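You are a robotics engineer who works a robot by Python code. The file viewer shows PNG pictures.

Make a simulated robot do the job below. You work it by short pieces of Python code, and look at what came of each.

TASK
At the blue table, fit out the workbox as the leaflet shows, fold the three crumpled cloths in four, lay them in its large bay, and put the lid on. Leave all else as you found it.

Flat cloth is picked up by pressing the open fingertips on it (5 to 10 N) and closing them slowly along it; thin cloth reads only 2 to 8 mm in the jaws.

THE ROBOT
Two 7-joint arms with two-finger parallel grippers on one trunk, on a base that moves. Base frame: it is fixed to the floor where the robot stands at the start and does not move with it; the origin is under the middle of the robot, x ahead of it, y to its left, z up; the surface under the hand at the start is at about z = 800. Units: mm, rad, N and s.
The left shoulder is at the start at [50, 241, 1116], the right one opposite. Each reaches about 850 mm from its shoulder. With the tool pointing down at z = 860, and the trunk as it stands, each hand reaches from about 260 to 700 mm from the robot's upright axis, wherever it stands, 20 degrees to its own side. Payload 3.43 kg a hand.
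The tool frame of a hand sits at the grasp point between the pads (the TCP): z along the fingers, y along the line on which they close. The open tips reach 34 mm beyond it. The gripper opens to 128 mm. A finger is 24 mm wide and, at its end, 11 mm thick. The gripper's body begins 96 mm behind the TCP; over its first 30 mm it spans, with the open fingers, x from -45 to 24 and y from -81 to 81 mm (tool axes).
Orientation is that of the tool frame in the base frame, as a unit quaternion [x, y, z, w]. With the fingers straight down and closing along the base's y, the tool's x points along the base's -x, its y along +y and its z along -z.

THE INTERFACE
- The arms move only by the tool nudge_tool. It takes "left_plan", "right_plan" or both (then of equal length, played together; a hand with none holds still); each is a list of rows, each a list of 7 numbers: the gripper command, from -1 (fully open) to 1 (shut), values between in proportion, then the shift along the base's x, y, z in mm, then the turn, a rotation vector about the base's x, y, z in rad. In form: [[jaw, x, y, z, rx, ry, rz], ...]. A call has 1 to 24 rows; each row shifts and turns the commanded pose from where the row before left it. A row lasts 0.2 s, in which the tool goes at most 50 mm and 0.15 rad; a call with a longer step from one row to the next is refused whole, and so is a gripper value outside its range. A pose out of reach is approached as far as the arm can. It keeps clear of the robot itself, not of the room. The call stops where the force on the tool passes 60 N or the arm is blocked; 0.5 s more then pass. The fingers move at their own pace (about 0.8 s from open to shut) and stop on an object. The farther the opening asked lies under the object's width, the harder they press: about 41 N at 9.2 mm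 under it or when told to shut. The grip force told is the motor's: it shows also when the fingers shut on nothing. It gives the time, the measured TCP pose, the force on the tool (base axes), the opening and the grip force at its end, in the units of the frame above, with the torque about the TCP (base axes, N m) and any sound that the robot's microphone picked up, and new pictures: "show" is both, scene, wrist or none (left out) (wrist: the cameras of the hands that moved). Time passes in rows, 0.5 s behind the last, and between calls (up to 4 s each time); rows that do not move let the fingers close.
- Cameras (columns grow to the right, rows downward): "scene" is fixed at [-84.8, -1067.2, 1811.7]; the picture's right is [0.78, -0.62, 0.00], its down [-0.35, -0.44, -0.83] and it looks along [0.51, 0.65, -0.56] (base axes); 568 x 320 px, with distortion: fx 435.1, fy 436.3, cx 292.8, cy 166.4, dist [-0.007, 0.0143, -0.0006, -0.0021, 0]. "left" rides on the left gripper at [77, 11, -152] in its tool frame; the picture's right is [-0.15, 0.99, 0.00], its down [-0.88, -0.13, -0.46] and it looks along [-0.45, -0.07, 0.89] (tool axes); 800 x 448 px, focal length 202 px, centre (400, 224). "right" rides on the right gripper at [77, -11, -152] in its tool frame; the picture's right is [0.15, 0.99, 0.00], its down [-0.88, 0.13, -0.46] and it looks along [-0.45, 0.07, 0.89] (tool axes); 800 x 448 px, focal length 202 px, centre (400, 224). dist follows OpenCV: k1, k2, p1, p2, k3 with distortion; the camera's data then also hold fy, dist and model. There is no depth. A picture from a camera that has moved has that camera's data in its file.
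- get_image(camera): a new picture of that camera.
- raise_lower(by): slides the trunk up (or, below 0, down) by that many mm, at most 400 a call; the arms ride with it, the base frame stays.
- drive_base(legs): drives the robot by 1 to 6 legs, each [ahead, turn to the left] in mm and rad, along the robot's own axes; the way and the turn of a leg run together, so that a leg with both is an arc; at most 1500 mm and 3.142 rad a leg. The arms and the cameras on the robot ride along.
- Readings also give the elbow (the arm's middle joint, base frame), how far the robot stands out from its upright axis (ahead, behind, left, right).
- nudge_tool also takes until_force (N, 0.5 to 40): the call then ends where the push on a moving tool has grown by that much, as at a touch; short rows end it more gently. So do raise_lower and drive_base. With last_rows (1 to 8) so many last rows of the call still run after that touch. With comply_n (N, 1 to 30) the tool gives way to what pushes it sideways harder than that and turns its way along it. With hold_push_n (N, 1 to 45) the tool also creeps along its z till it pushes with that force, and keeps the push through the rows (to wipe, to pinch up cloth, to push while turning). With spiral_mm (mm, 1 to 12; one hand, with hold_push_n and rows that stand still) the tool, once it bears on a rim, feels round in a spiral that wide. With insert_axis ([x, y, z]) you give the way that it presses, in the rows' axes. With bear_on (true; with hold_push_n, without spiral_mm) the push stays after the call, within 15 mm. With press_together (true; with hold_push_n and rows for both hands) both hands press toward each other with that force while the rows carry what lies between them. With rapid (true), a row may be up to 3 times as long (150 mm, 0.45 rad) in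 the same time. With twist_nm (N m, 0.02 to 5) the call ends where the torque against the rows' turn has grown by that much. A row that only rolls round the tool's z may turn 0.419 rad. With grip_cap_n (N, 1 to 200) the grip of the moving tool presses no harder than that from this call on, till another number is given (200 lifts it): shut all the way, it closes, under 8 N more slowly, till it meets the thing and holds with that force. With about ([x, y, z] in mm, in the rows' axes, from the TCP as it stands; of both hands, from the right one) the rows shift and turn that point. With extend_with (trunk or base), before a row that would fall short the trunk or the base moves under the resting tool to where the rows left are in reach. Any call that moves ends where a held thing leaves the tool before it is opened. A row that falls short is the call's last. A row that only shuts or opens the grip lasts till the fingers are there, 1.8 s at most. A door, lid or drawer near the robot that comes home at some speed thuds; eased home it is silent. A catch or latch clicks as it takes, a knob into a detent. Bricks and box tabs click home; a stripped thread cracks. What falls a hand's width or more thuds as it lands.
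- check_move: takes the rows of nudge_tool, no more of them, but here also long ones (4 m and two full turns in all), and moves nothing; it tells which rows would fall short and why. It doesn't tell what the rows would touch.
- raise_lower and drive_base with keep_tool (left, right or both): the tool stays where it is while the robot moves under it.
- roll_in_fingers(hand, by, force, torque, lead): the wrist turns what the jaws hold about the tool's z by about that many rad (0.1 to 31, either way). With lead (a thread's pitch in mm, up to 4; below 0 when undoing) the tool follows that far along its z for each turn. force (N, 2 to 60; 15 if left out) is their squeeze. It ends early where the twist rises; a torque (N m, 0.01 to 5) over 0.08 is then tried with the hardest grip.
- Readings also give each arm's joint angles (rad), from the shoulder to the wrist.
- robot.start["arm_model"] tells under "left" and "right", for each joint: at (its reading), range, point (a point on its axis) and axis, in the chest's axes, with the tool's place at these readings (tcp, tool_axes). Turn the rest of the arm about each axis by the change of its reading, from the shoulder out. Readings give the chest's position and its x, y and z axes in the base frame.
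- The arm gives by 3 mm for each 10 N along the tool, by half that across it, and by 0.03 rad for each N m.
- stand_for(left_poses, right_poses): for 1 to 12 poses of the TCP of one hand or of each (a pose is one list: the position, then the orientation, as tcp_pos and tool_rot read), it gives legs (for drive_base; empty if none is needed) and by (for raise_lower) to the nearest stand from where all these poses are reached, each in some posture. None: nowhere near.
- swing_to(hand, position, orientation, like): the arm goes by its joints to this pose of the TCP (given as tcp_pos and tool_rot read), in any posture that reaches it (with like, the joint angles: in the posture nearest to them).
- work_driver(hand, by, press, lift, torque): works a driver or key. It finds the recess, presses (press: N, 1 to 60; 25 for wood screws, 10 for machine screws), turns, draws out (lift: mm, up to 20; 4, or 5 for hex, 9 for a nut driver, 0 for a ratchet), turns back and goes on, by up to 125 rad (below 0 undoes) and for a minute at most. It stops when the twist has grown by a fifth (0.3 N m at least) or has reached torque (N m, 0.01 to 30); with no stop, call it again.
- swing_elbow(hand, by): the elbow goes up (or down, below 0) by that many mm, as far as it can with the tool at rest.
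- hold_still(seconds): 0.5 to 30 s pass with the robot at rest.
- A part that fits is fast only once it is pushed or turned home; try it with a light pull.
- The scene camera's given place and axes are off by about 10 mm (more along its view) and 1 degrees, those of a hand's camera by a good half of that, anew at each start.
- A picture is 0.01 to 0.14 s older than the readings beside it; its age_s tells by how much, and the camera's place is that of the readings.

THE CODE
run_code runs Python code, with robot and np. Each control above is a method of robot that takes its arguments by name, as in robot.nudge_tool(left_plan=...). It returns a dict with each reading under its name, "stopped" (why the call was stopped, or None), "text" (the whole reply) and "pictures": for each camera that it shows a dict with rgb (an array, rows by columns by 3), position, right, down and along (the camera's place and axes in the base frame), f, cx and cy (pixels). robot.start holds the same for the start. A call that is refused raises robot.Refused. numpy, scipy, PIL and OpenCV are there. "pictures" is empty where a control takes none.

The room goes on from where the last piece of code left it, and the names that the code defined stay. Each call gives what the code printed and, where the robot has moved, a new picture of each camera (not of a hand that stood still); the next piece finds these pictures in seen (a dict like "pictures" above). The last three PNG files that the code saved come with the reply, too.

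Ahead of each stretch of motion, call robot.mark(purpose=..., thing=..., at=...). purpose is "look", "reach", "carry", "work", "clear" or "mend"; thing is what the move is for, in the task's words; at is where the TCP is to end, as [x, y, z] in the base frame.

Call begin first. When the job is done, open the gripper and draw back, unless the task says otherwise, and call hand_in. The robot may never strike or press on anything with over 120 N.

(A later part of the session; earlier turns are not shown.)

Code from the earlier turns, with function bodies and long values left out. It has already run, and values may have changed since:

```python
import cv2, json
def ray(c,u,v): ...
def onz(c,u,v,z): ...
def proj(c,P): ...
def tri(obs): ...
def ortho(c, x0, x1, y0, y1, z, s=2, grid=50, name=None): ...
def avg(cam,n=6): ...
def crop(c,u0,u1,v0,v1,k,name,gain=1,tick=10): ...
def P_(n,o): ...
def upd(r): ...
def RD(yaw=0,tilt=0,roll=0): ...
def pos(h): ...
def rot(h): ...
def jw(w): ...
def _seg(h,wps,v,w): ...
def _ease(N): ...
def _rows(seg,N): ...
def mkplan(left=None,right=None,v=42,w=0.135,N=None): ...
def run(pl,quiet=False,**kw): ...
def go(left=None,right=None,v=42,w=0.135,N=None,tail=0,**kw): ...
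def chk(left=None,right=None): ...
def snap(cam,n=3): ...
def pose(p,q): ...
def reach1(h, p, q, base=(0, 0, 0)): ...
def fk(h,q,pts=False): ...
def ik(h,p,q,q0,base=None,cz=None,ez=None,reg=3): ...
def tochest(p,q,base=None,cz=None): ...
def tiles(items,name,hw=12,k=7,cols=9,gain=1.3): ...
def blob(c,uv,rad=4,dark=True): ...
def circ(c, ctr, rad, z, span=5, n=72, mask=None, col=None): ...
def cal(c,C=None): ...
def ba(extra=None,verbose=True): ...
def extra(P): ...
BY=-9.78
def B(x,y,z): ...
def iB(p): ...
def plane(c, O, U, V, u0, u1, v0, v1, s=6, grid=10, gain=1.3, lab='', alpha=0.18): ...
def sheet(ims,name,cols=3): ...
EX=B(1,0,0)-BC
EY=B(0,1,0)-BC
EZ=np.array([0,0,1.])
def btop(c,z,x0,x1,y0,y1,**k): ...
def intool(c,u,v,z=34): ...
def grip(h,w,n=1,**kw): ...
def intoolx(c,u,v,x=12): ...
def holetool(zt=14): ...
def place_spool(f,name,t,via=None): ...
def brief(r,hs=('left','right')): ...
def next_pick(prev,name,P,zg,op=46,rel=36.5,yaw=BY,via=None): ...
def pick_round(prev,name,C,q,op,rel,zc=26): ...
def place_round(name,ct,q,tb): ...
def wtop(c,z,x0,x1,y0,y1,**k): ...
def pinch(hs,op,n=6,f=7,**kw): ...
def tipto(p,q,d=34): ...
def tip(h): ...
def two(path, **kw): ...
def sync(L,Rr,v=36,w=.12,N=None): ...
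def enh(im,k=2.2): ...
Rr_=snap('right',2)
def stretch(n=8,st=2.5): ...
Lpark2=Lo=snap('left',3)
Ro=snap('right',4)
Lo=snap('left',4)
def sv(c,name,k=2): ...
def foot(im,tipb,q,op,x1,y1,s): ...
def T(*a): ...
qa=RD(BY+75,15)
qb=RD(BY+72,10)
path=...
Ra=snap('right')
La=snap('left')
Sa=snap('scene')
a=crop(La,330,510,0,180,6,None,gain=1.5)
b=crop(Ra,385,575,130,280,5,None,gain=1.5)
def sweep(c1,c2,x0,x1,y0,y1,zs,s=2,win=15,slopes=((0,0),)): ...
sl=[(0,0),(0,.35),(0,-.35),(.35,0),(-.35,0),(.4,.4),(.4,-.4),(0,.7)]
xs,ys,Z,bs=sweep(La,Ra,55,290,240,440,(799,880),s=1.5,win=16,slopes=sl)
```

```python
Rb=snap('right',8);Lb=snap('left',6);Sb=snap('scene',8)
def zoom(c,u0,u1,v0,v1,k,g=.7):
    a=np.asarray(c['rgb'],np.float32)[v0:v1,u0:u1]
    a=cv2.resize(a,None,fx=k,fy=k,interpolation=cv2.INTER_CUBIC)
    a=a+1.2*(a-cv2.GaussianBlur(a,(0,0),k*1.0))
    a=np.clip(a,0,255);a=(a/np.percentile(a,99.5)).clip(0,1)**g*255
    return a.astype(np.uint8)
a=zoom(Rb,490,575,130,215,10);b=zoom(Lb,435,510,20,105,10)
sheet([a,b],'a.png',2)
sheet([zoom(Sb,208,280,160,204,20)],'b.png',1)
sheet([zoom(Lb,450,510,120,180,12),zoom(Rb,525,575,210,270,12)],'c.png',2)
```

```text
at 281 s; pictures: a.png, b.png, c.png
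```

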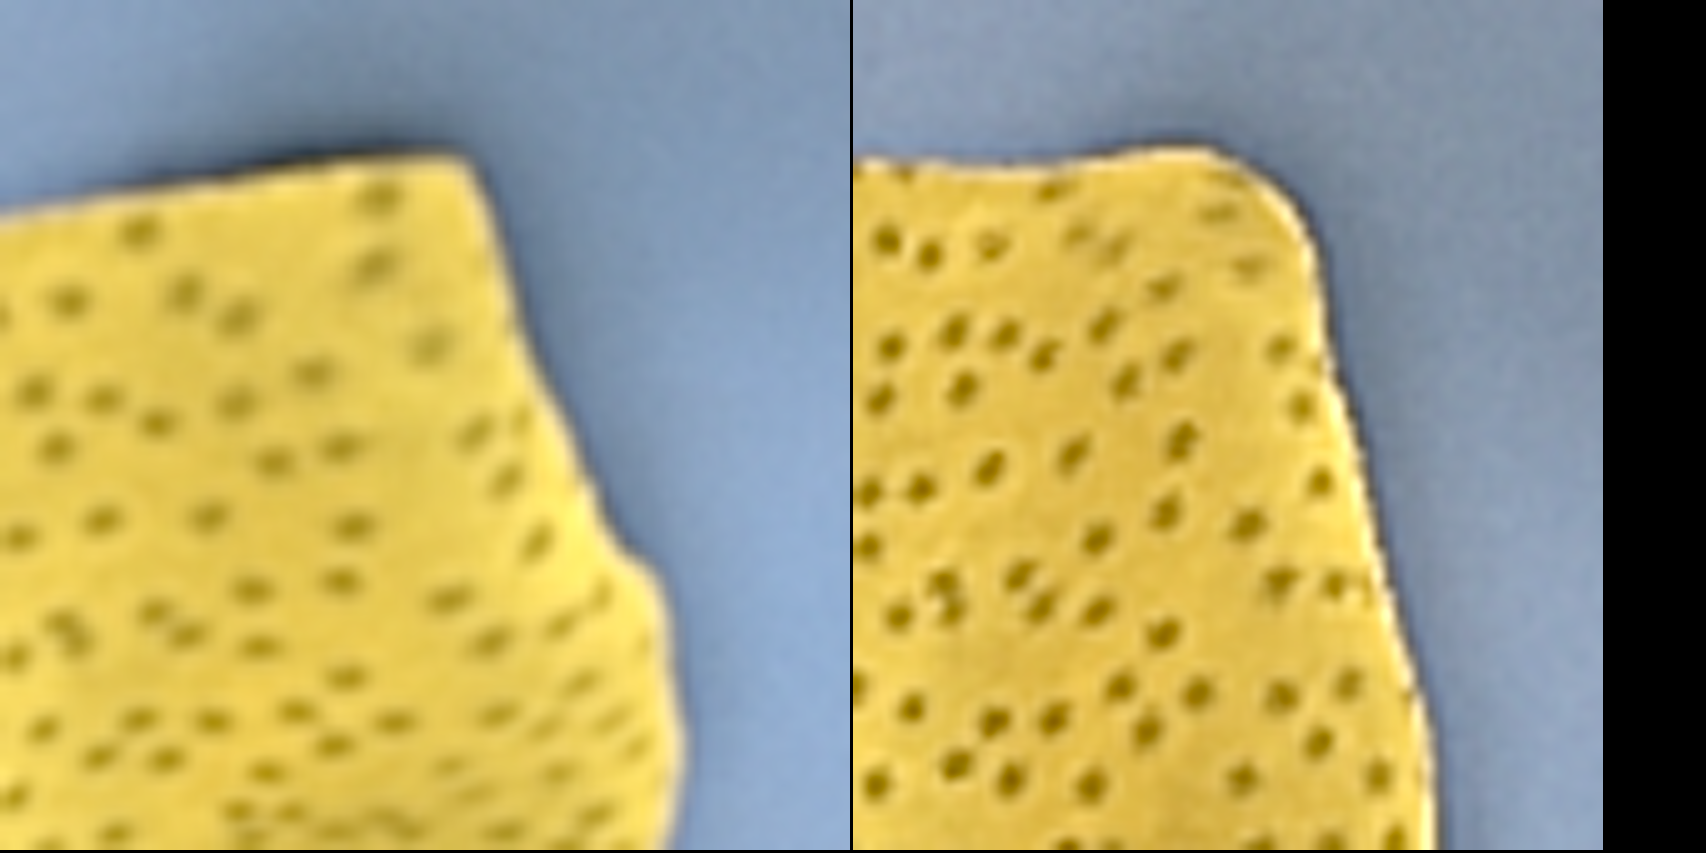

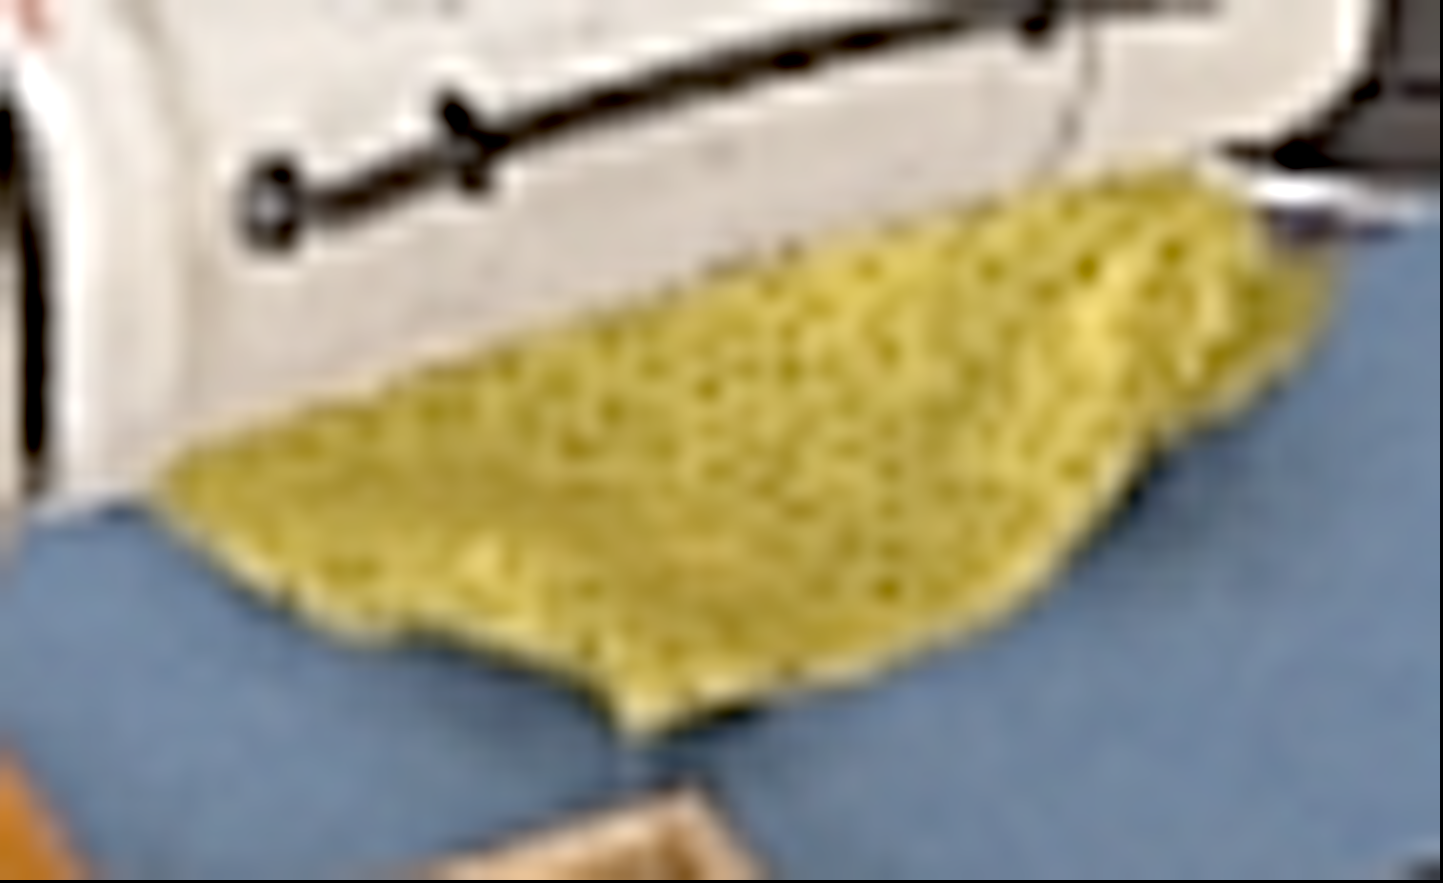

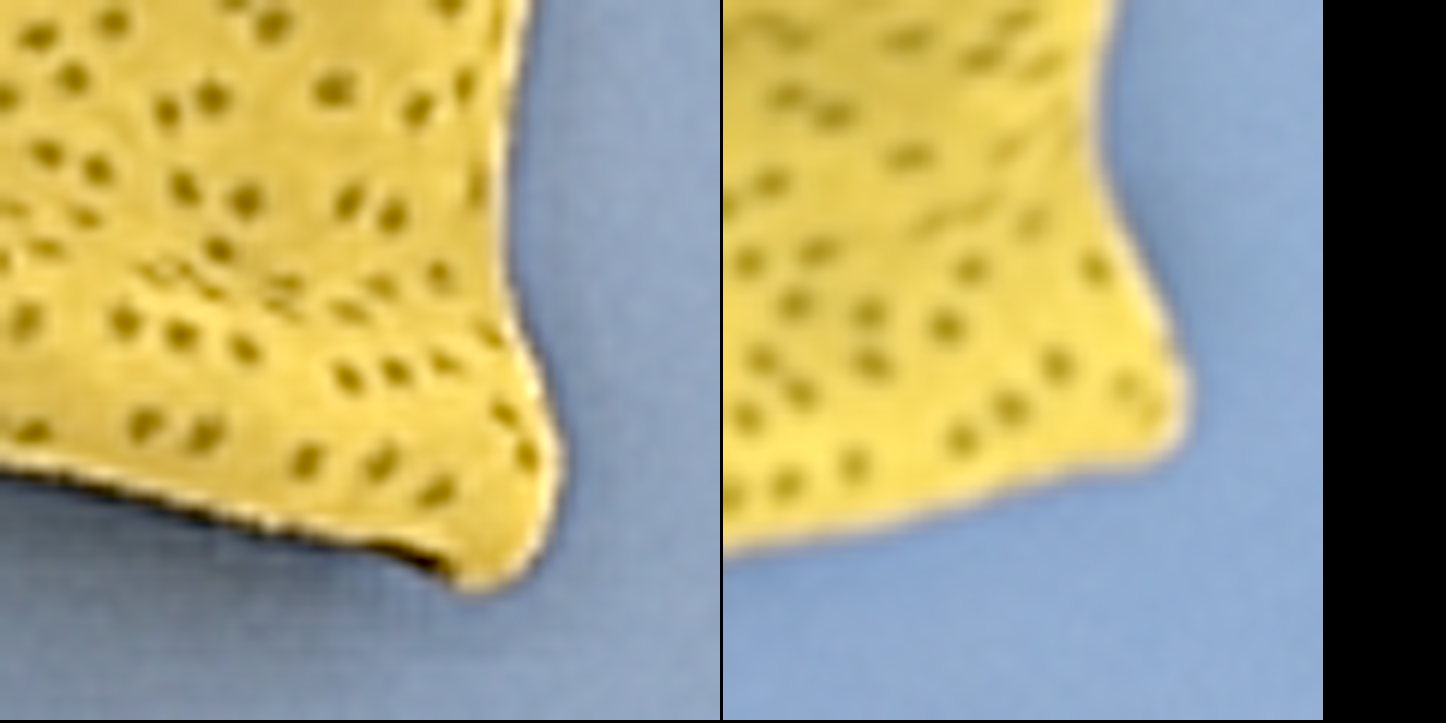

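```python
cands=[]
for k,v in list(globals().items()):
    if isinstance(v,dict) and 'rgb' in v and 'position' in v:
        a=np.asarray(v['rgb'],float)
        m=(a[...,0]>90)&(a[...,1]>.72*a[...,0])&(a[...,1]<1.0*a[...,0])&(a[...,2]<.35*a[...,0])
        if a.shape[1]>700 and m.sum()>3000: cands.append((int(m.sum()),k,np.round(iB(v['position']))))
for c in sorted(cands,key=lambda t:-t[0]): print(c)
```

```text
(25404, 'Rr_', array([184., 164., 987.]))
(15091, 'Lr', array([ 86., 355., 988.]))
(14756, 'Lb', array([ 183.,  450., 1127.]))
(14742, 'La', array([ 183.,  450., 1127.]))
(12787, 'Rpc0', array([ 179.,   28., 1010.]))
(12550, 'Rpc', array([ 178.,   27., 1010.]))
(12433, 'Ra', array([ 259.,  167., 1031.]))
(12420, 'Rb', array([ 259.,  167., 1031.]))
(10079, 'Lo', array([ 183.,  450., 1127.]))
(7182, 'Lpark2', array([ 114.,  497., 1097.]))
(5959, 'R4', array([ 234.,  121., 1002.]))
(5584, 'Rw', array([ 148.,  -55., 1014.]))
(5277, 'R3', array([ 233.,  122., 1050.]))
(4096, 'R10', array([  -9., -171., 1007.]))
(3269, 'Ro', array([ 286.,  143., 1001.]))
at 281 s; pictures: none, as the robot has not moved
```

```python
a=btop(Lo,803,280,540,200,420,s=4,gain=1.5);b=btop(Ro,803,280,540,200,420,s=4,gain=1.5)
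sheet([a,b],'a.png',2)
sheet([btop(Lpark2,803,280,540,200,420,s=4,gain=1.5),btop(Rr_,803,280,540,200,420,s=4,gain=1.5)],'b.png',2)
```

```text
at 281 s; pictures: a.png, b.png
```

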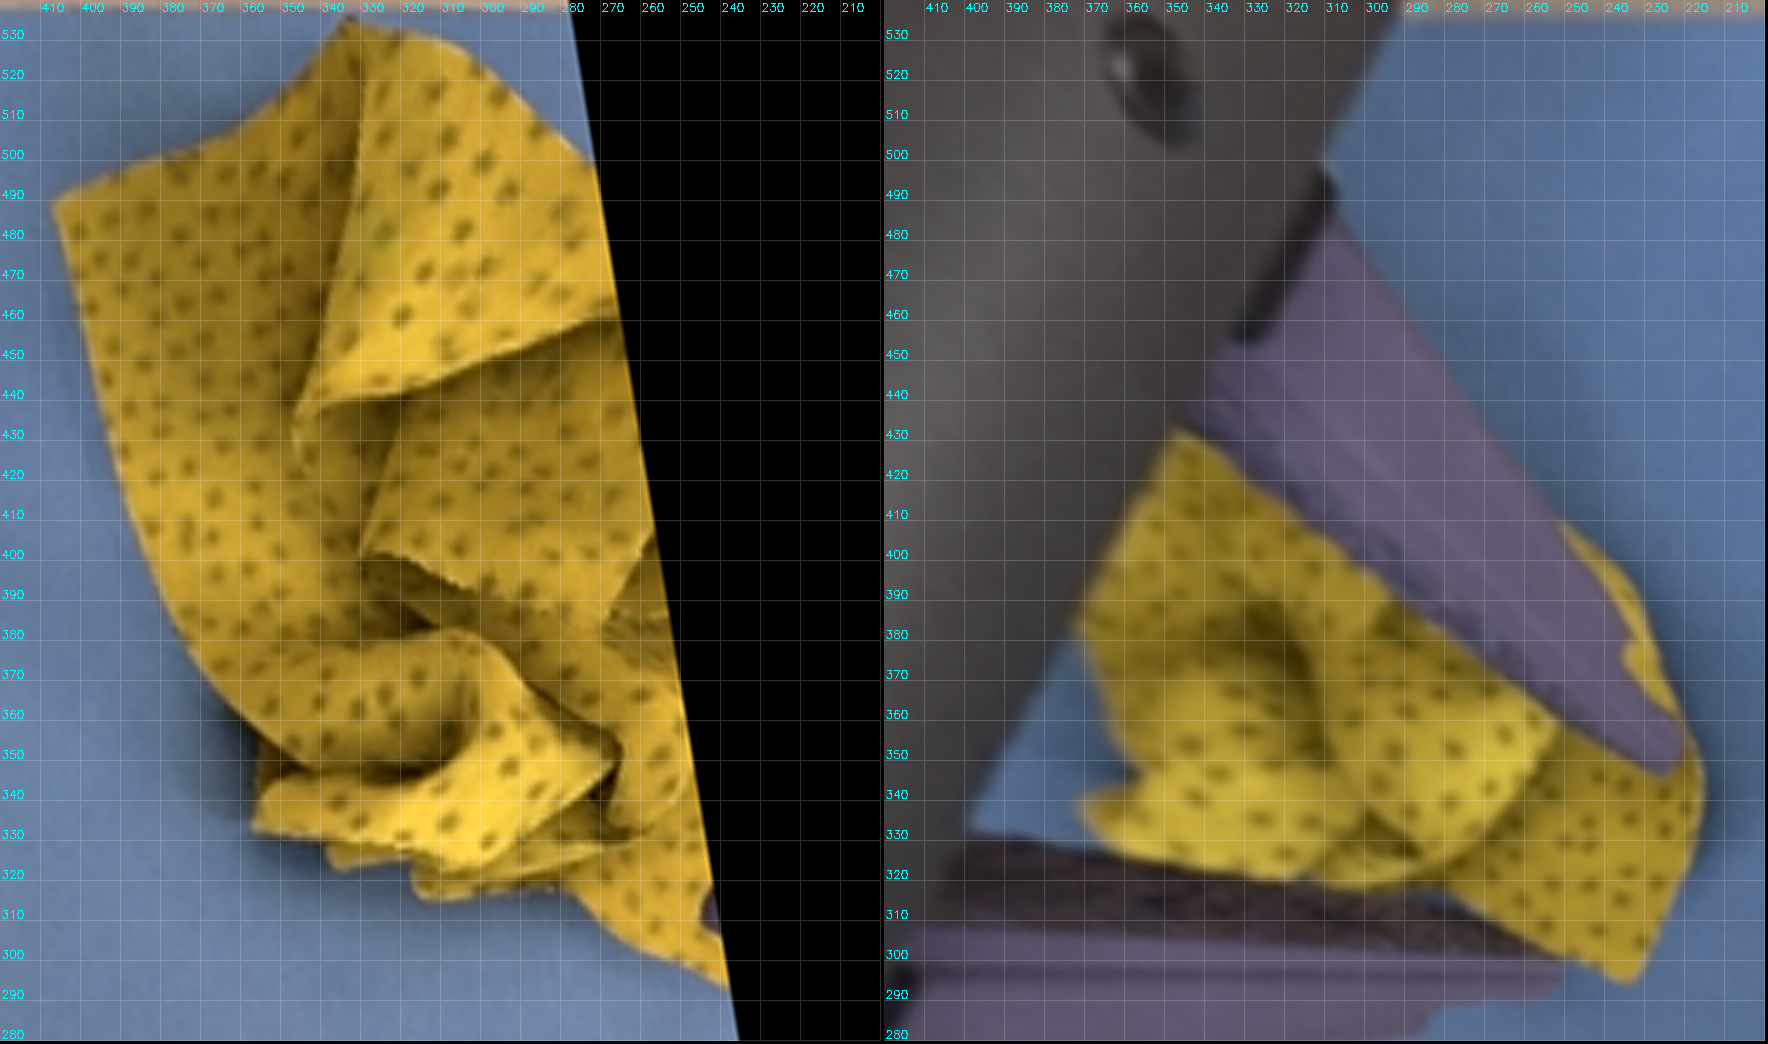

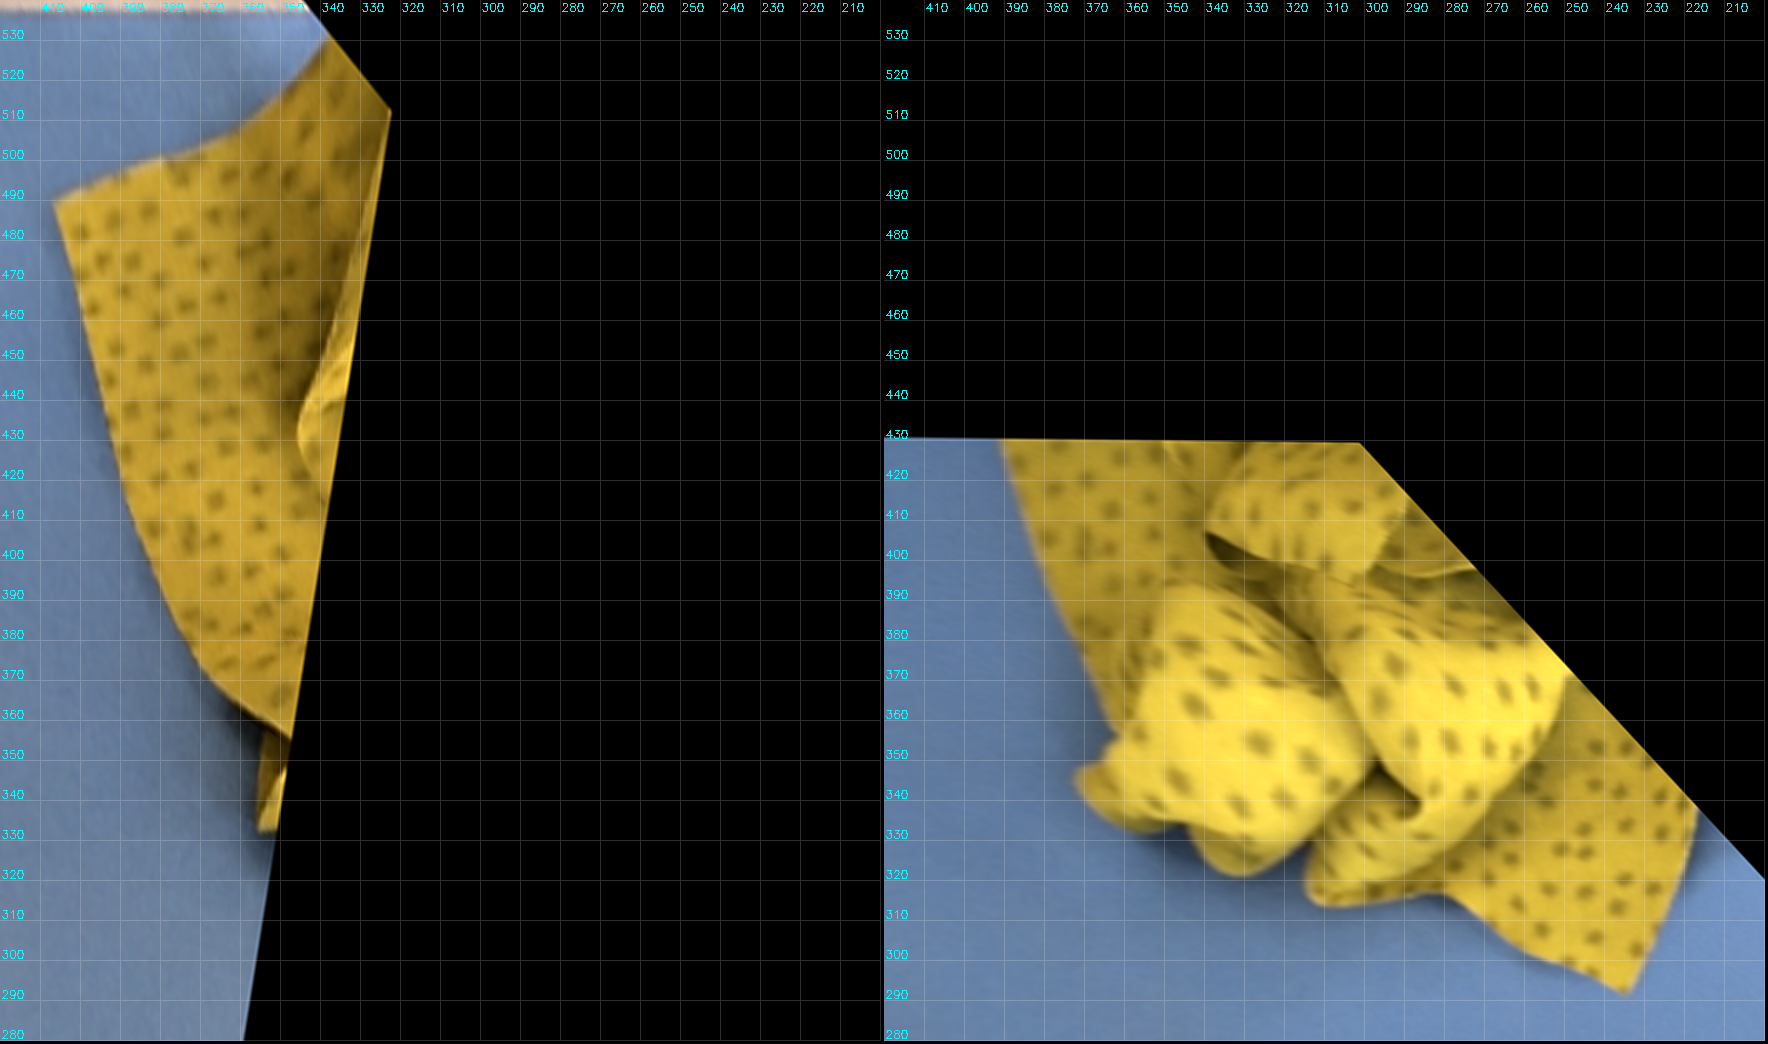

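```python
def flat(c,z,x0,x1,y0,y1,s=2):
    im=btop(c,z,x0,x1,y0,y1,s=s,grid=0,gain=1).astype(np.float32)
    g=im[...,:2].mean(2)+1;m=(im[...,2]<.5*im[...,0]).astype(np.float32)
    m=cv2.erode(m,np.ones((3,3)))
    g=cv2.GaussianBlur(g,(0,0),.8*s)
    bg=cv2.GaussianBlur(g*m,(0,0),4*s)/(cv2.GaussianBlur(m,(0,0),4*s)+1e-4)
    return np.where(m>0,np.clip(g/(bg+1e-3)-1,-.3,.15),0).astype(np.float32)
s=2
cur=flat(Lb,808,50,320,240,430,s)
old=flat(Lpark2,802,340,520,320,430,s)
def match(old,cur,cx,cy,rad,ox1,oy1,cx1=320,cy1=430):
    res=[]
    c=((oy1-cy)*s,(ox1-cx)*s);n=int(rad*s)
    yy,xx=np.mgrid[-n:n+1,-n:n+1];mask=((xx**2+yy**2)<=n*n).astype(np.float32)
    for mir in(1,-1):
        for a in range(0,360,3):
            t=np.radians(a)
            mx=(c[0]+mir*(np.cos(t)*xx-np.sin(t)*yy)).astype(np.float32);my=(c[1]+np.sin(t)*xx+np.cos(t)*yy).astype(np.float32)
            tp=cv2.remap(old,mx,my,cv2.INTER_LINEAR)*mask;tp-=tp.sum()/mask.sum()*mask
            num=cv2.filter2D(cur,-1,tp);den=np.sqrt(np.maximum(cv2.filter2D(cur**2,-1,mask),.35*np.percentile(cv2.filter2D(cur**2,-1,mask),95))*(tp**2).sum())
            r=num/den;i,j=np.unravel_index(r.argmax(),r.shape)
            res.append((round(float(r.max()),2),mir,a,cx1-i/s,cy1-j/s))
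    return sorted(res,reverse=True)[:5]
for cx,cy in((470,382),(445,375),(420,368),(400,362)):
    print((cx,cy),match(old,cur,cx,cy,22,520,430))
old1=flat(Rr_,802,280,380,200,300,s)
print(match(old1,cur,325,244,20,380,300))
```

```text
(470, 382) [(0.54, 1, 321, np.float64(163.0), np.float64(348.0)), (0.53, 1, 318, np.float64(163.0), np.float64(348.0)), (0.51, -1, 54, np.float64(102.0), np.float64(318.5)), (0.5, 1, 138, np.float64(186.0), np.float64(333.0)), (0.5, -1, 234, np.float64(117.0), np.float64(329.0))]
(445, 375) [(0.55, -1, 117, np.float64(158.5), np.float64(345.5)), (0.55, -1, 114, np.float64(158.5), np.float64(345.5)), (0.52, 1, 138, np.float64(161.0), np.float64(347.5)), (0.5, 1, 309, np.float64(198.5), np.float64(314.5)), (0.5, 1, 255, np.float64(182.0), np.float64(290.0))]
(420, 368) [(0.54, 1, 81, np.float64(115.5), np.float64(330.0)), (0.53, 1, 78, np.float64(115.5), np.float64(330.0)), (0.52, 1, 201, np.float64(165.0), np.float64(283.0)), (0.51, 1, 198, np.float64(165.0), np.float64(283.0)), (0.5, 1, 255, np.float64(180.5), np.float64(332.0))]
(400, 362) [(0.54, -1, 306, np.float64(169.0), np.float64(322.5)), (0.54, -1, 303, np.float64(169.0), np.float64(322.5)), (0.51, -1, 108, np.float64(195.0), np.float64(389.5)), (0.51, -1, 105, np.float64(195.0), np.float64(389.5)), (0.5, -1, 300, np.float64(169.5), np.float64(323.0))]
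[(0.51, -1, 72, np.float64(166.0), np.float64(333.5)), (0.5, 1, 81, np.float64(188.5), np.float64(341.5)), (0.5, 1, 78, np.float64(189.0), np.float64(341.0)), (0.5, -1, 69, np.float64(166.0), np.float64(333.5)), (0.48, 1, 354, np.float64(197.5), np.float64(300.0))]
at 281 s; pictures: none, as the robot has not moved
```

```python
pairs=[((378,197),(1230,178)),((375,268),(1216,212)),((430,345),(1248,267)),((138,231),(1048,191)),((186,292),(1077,235)),((236,316),(1115,247)),((313,374),(1163,288)),((236,404),(1103,325)),((70,301),(991,247)),((340,447),(1177,355)),((274,463),(1126,383)),((474,434),(1280,348)),((518,420),(1317,365)),((506,479),(1300,406)),((537,541),(1320,482)),((353,527),(1181,441)),((341,581),(1166,513)),((449,599),(1247,524)),((562,625),(1334,585)),((600,596),(1368,593)),((490,641),(1280,581)),((578,684),(1348,685)),((497,715),(1280,696)),((208,517),(1073,453)),((252,590),(1098,539))]
for (a,b) in pairs:
    P,e=T((Rb,490+a[0]/10-.5,130+a[1]/10-.5),(Lb,435+(b[0]-853)/10-.5,20+b[1]/10-.5))
    print(a,np.round(iB(P),1),e)
print(iB(T((Rb,536.5,145.5),(Sb,239.2,196.2))[0]))
```

```text
(378, 197) [139.1 258.8 810.4] [array([-0.3,  0.1]), array([ 0.2, -0.1])]
(375, 268) [140.1 265.  814.3] [array([-0.5,  0.2]), array([ 0.4, -0.2])]
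(430, 345) [135.  272.7 818.6] [array([-0.6,  0.2]), array([ 0.4, -0.2])]
(138, 231) [161.4 260.7 804.9] [array([-0.5,  0.2]), array([ 0.4, -0.2])]
(186, 292) [156.7 267.1 808.4] [array([-0.4,  0.2]), array([ 0.3, -0.1])]
(236, 316) [151.9 269.4 811.3] [array([-0.2,  0.1]), array([ 0.1, -0. ])]
(313, 374) [144.9 275.3 815.9] [array([-0.3,  0.1]), array([ 0.2, -0.1])]
(236, 404) [151.1 279.1 813. ] [array([-0.3,  0.1]), array([ 0.2, -0.1])]
(70, 301) [167.4 267.9 804.2] [array([-0.4,  0.1]), array([ 0.3, -0.1])]
(340, 447) [141.4 283.5 818. ] [array([-0.2,  0.1]), array([ 0.2, -0.1])]
(274, 463) [146.7 286.  814.9] [array([-0.3,  0.1]), array([ 0.2, -0.1])]
(474, 434) [129.3 282.4 821.3] [array([-0.2,  0. ]), array([ 0.1, -0.1])]
(518, 420) [123.9 282.4 819.5] [array([-0.1,  0. ]), array([ 0.1, -0. ])]
(506, 479) [124.9 288.3 821.6] [array([-0.3,  0.1]), array([ 0.2, -0.1])]
(537, 541) [120.1 296.3 822.1] [array([-0.3,  0.1]), array([ 0.2, -0.1])]
(353, 527) [138.5 293.3 818.8] [array([-0.2,  0. ]), array([ 0.1, -0. ])]
(341, 581) [137.9 301.  817.6] [array([-0.3,  0.1]), array([ 0.2, -0.1])]
(449, 599) [127.9 302.5 822. ] [array([-0.3,  0.1]), array([ 0.2, -0.1])]
(562, 625) [115.  307.6 822.6] [array([-0.4,  0.1]), array([ 0.3, -0.1])]
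(600, 596) [109.8 306.2 819.6] [array([-0.4,  0.1]), array([ 0.3, -0.1])]
(490, 641) [122.2 308.5 822.6] [array([-0.1,  0. ]), array([ 0.1, -0. ])]
(578, 684) [109.5 317.5 820.4] [array([-0.3,  0.1]), array([ 0.2, -0.1])]
(497, 715) [117.9 320.4 820.6] [array([-0.3,  0.1]), array([ 0.2, -0.1])]
(208, 517) [151.2 293.5 811.8] [array([-0.1,  0. ]), array([ 0.1, -0. ])]
(252, 590) [145.4 303.3 813.1] [array([-0.2,  0.1]), array([ 0.2, -0.1])]
[126.1 259.2 804. ]
at 281 s; pictures: none, as the robot has not moved
```

```python
qa=RD(BY+80,10);qb=RD(BY+112,5)
path=[(tipto(B(262,280,950),qa),qa,0),(tipto(B(228,310,1110),qb),qb,0)]
qc=RD(BY+115,5)
rest=[(tipto(B(228,325,1055),qc),qc,0),(tipto(B(150,278,945),qc),qc,0),(tipto(B(72,225,865),qc),qc,0)]
chk(right=path+rest)
robot.mark(purpose='work',thing='yellow cloth',at=[float(x) for x in path[-1][0]])
go(right=path,v=40)
for i in range(6): robot.get_image(camera='scene')
Rc=snap('right',1);Lc=snap('left',1);Sc=snap('scene',2)
sv(Rc,'r.png');sv(Lc,'l.png');crop(Sc,180,380,40,240,7,'s.png',gain=1.2);
```

```text
every row is in reach
right [ 660.2   84.  1144.1] ytr [101.7   4.7   0.1] F [0.5 0.7 0.2] open 1.7 grip 41.5 elb [ 499. -171. 1293.]
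t 283.7 stopped:
at 285 s; pictures: scene, right, r.png, l.png, s.png
```

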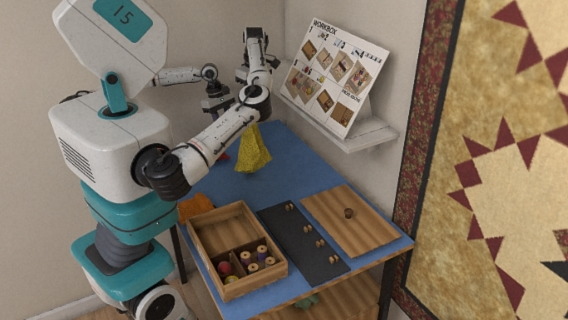

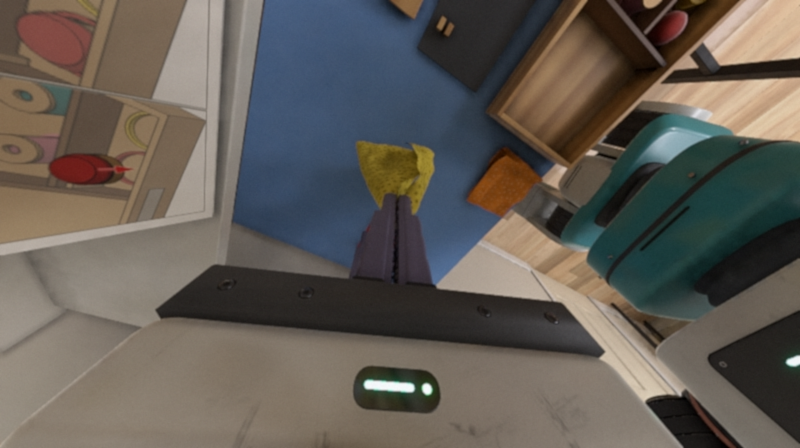

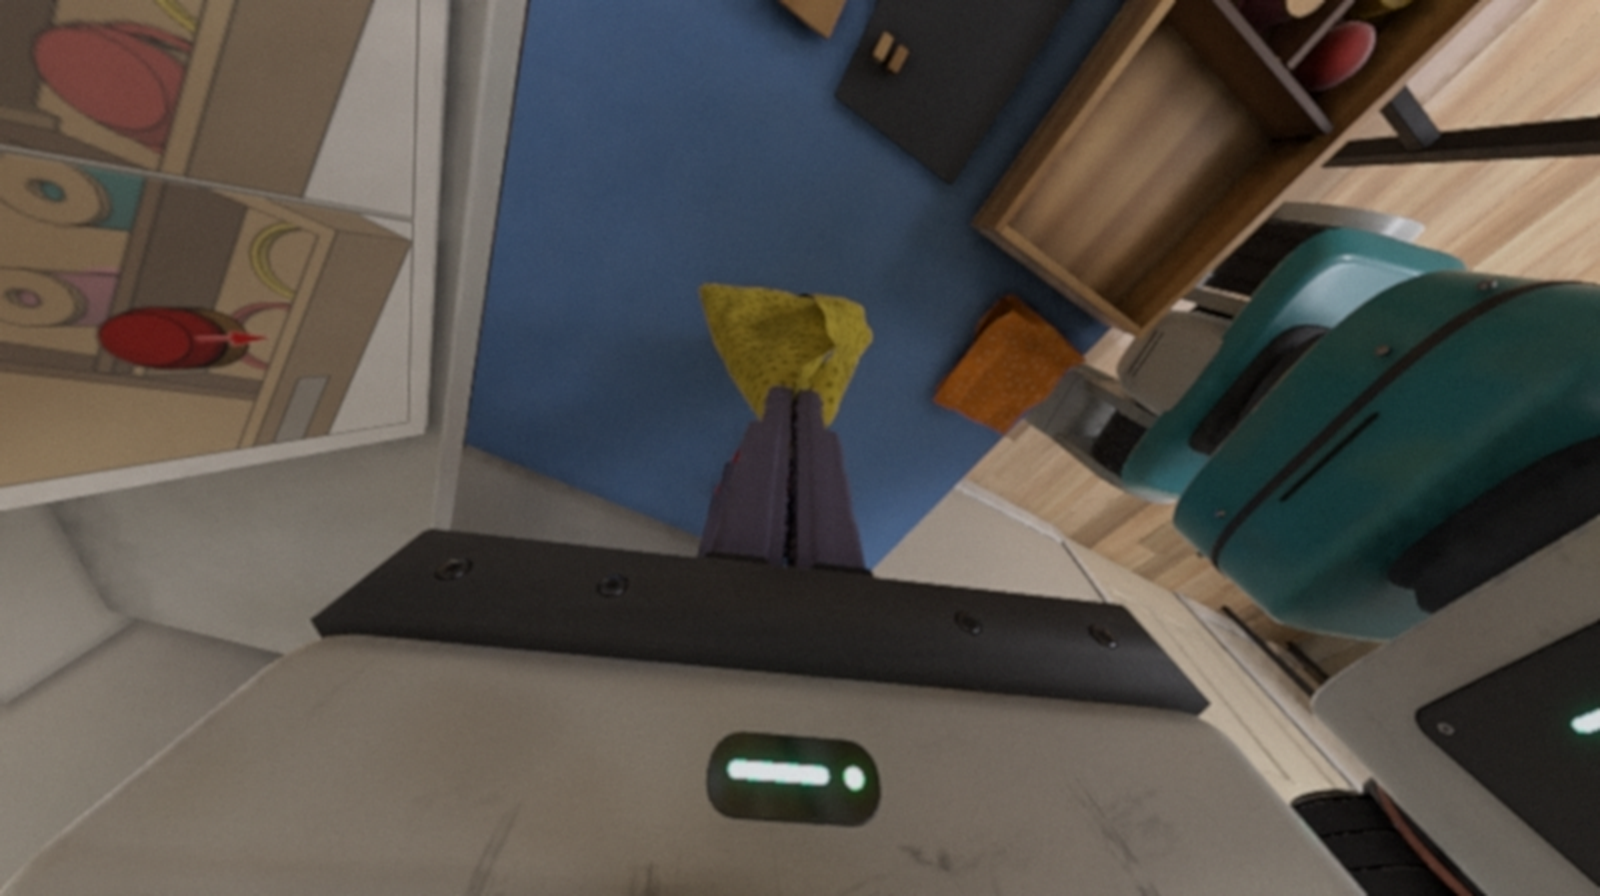

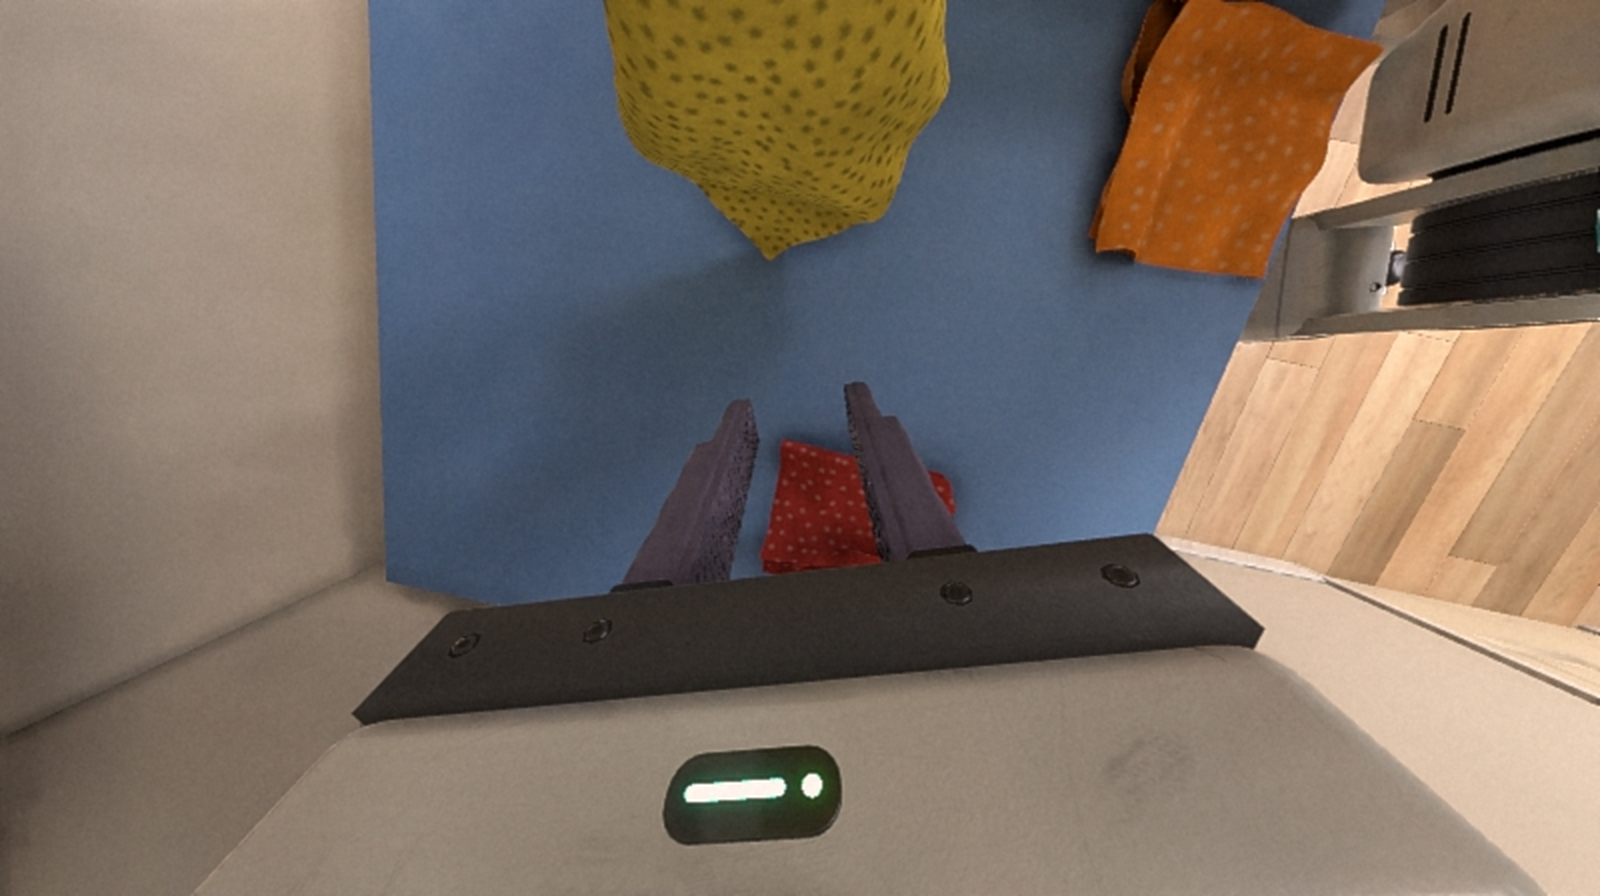

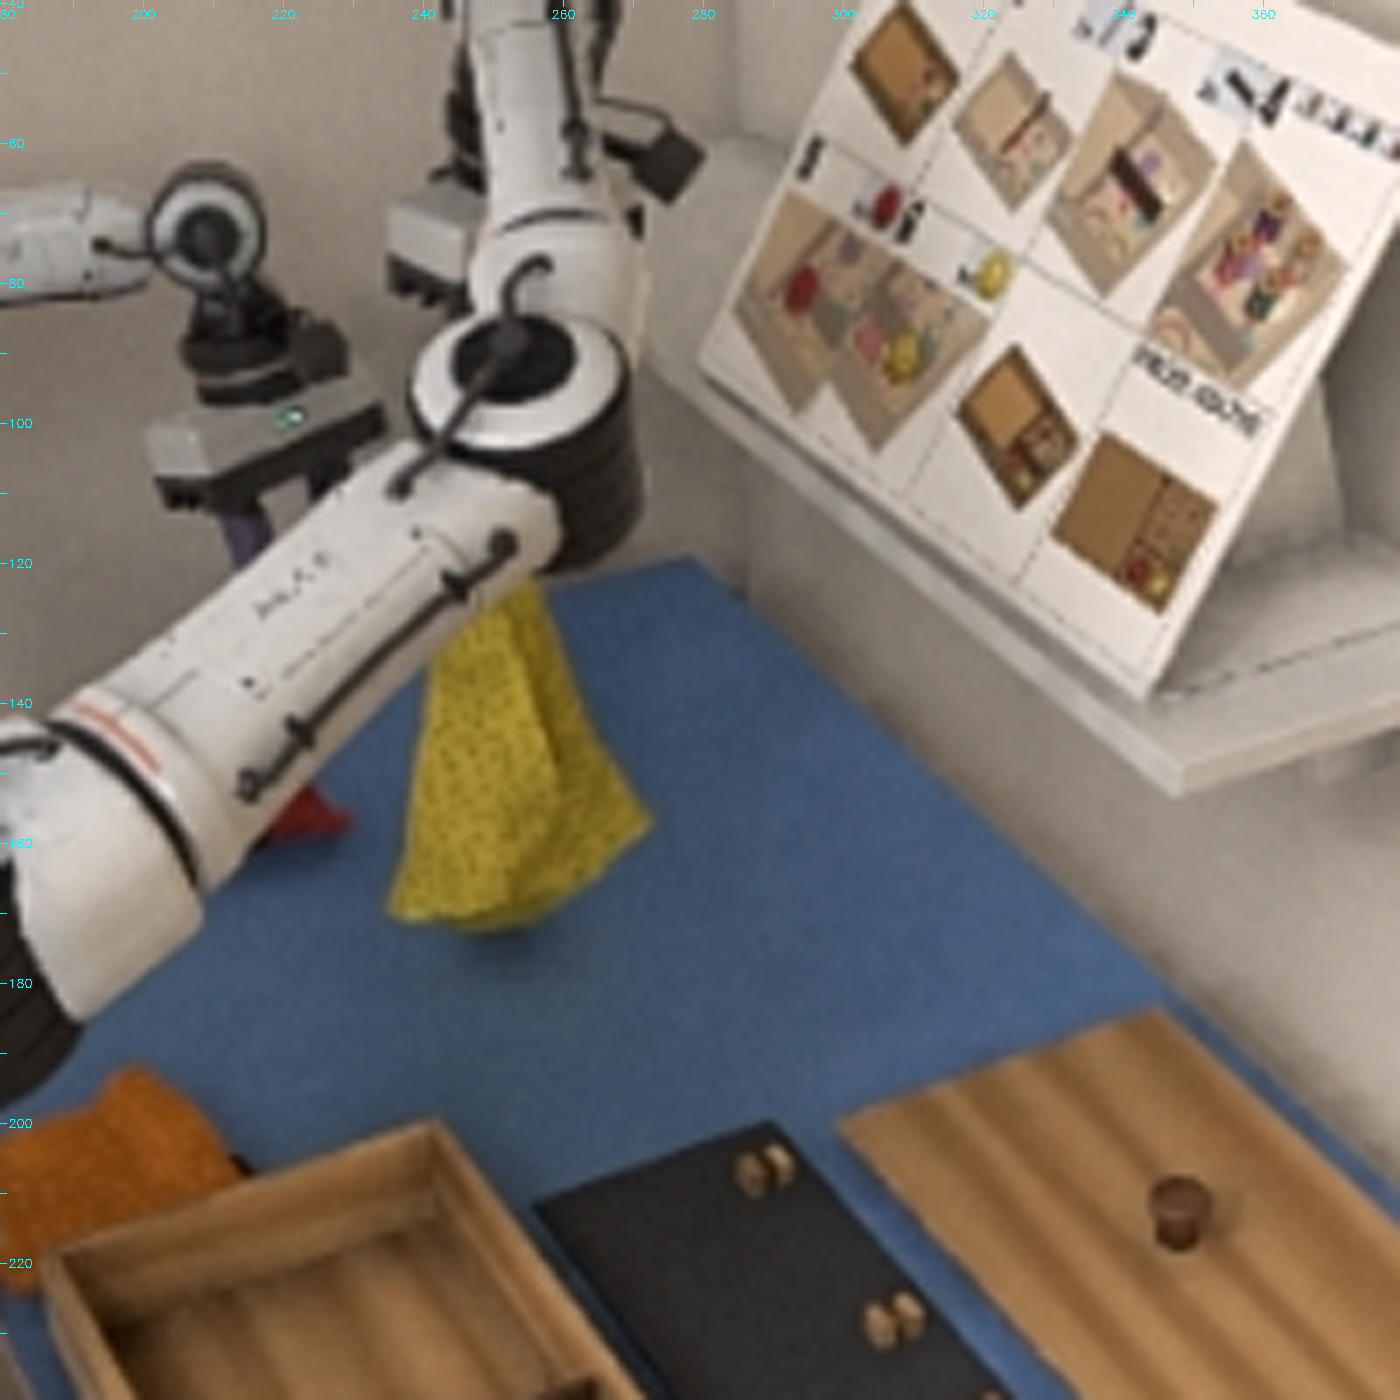

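```python
Rc=snap('right',4);Lc=snap('left',3);Sc=snap('scene',5)
a=crop(Rc,340,450,130,225,8,None,gain=1.5);b=crop(Sc,225,285,115,185,12,None,gain=1.2)
sheet([a,b],'a.png',2)
crop(Lc,290,490,0,140,6,'b.png',gain=1.5);
```

```text
at 286 s; pictures: a.png, b.png
```

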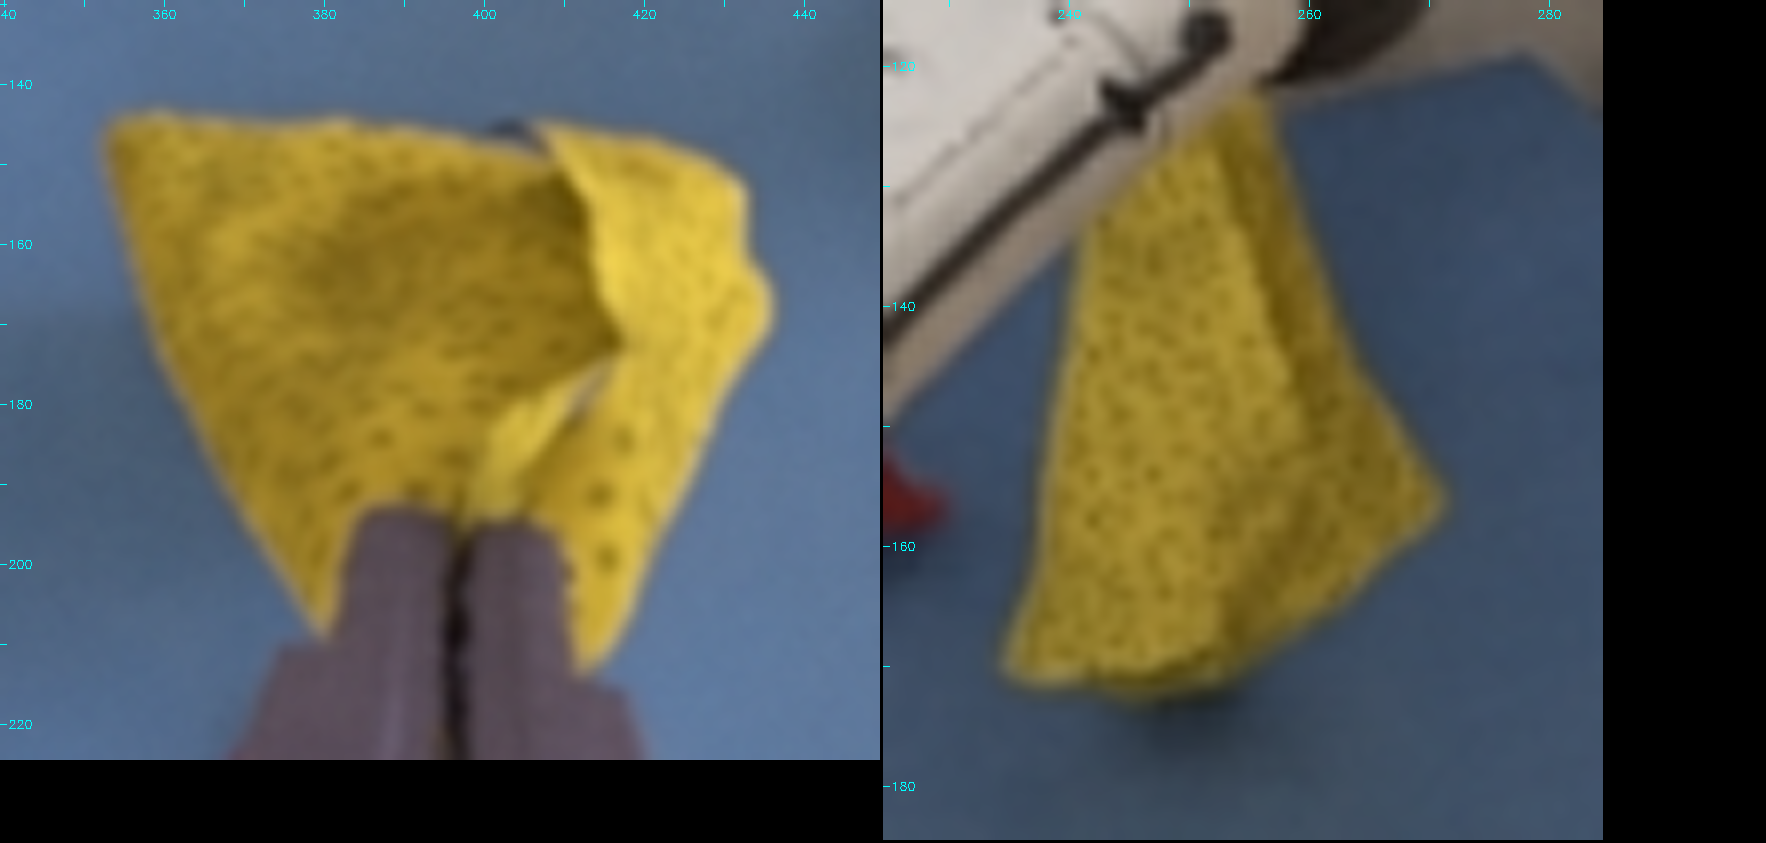

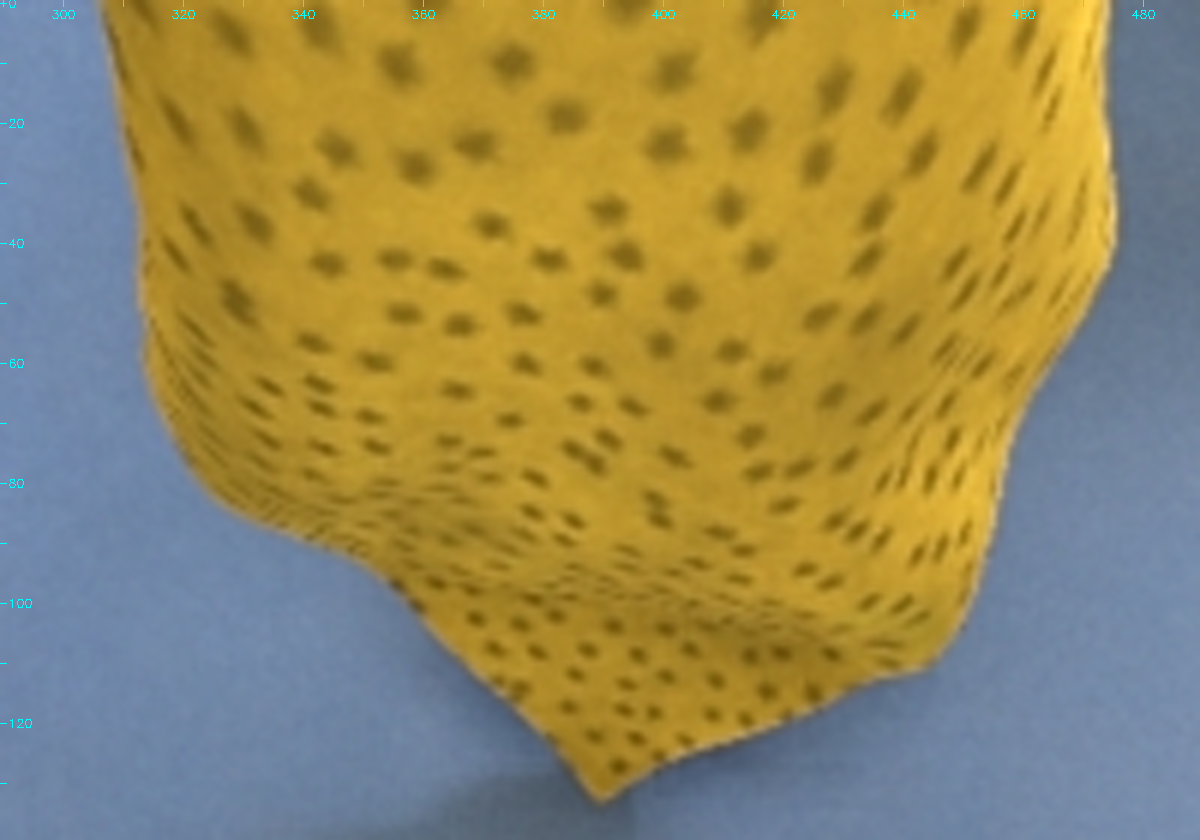

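```python
t0=tip('right');print(iB(t0))
for nm,a in [('Y4',((Rc,352.5,145),(Sc,271.5,156))),('Y3',((Rc,406,144.5),(Sc,252.5,167.5))),('near',((Rc,432,152),(Sc,234.5,170))),('e3',((Rc,416,173),(Sc,259,148)))]:
    P,e=T(*a);print(nm,np.round(iB(P)),round(np.linalg.norm(P-t0)),e)
for z in(802,820,840): print(iB(onz(cal(Lc),390,133,z)),proj(cal(Rc),onz(cal(Lc),390,133,z)),proj(cal(Sc),onz(cal(Lc),390,133,z)))
```

```text
[ 228.4  309.6 1110.2]
Y4 [310. 346. 876.] 251 [array([0.9, 1.2]), array([ 0.7, -0. ])]
Y3 [214. 296. 881.] 230 [array([2.7, 5. ]), array([2.8, 0.4])]
near [153. 289. 891.] 233 [array([ 5.6, 11.4]), array([6.4, 1.4])]
e3 [214. 293. 978.] 134 [array([ -4.7, -11.4]), array([-4.8, -1.6])]
[224.7 392.  802. ] [384.2 175. ] [248.9 171.5]
[222.2 395.4 820. ] [383.9 179.2] [247.7 167.6]
[219.3 399.1 840. ] [383.6 184. ] [246.4 163.2]
at 286 s; pictures: none, as the robot has not moved
```

```python
Rc=snap('right',2);Lc=snap('left',2);Sc=snap('scene',3)
def ymask(c):
    a=np.asarray(c['rgb'],float);return (a[...,2]<.55*a[...,1])&(a[...,1]>.72*a[...,0])&(a[...,0]>40)
ims=[]
pts={'Y4':B(310,346,876),'Y2':B(225,392,802),'Y3':B(214,296,881),'n':B(153,289,891),'t':t0}
for c,(u0,u1,v0,v1,k) in((Lc,(270,490,0,150,4)),(Rc,(330,460,120,230,5)),(Sc,(225,285,110,185,8))):
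    im=crop(c,u0,u1,v0,v1,k,None,gain=1.3)
    for n,P in pts.items():
        uv=proj(cal(c),P);q=(int((uv[0]-u0+.5)*k),int((uv[1]-v0+.5)*k))
        cv2.circle(im,q,4,(255,0,0),-1);cv2.putText(im,n,(q[0]+5,q[1]),0,.6,(255,255,255),2)
    ims.append(im)
sheet(ims,'a.png',2)
```

```text
at 286 s; pictures: a.png
```

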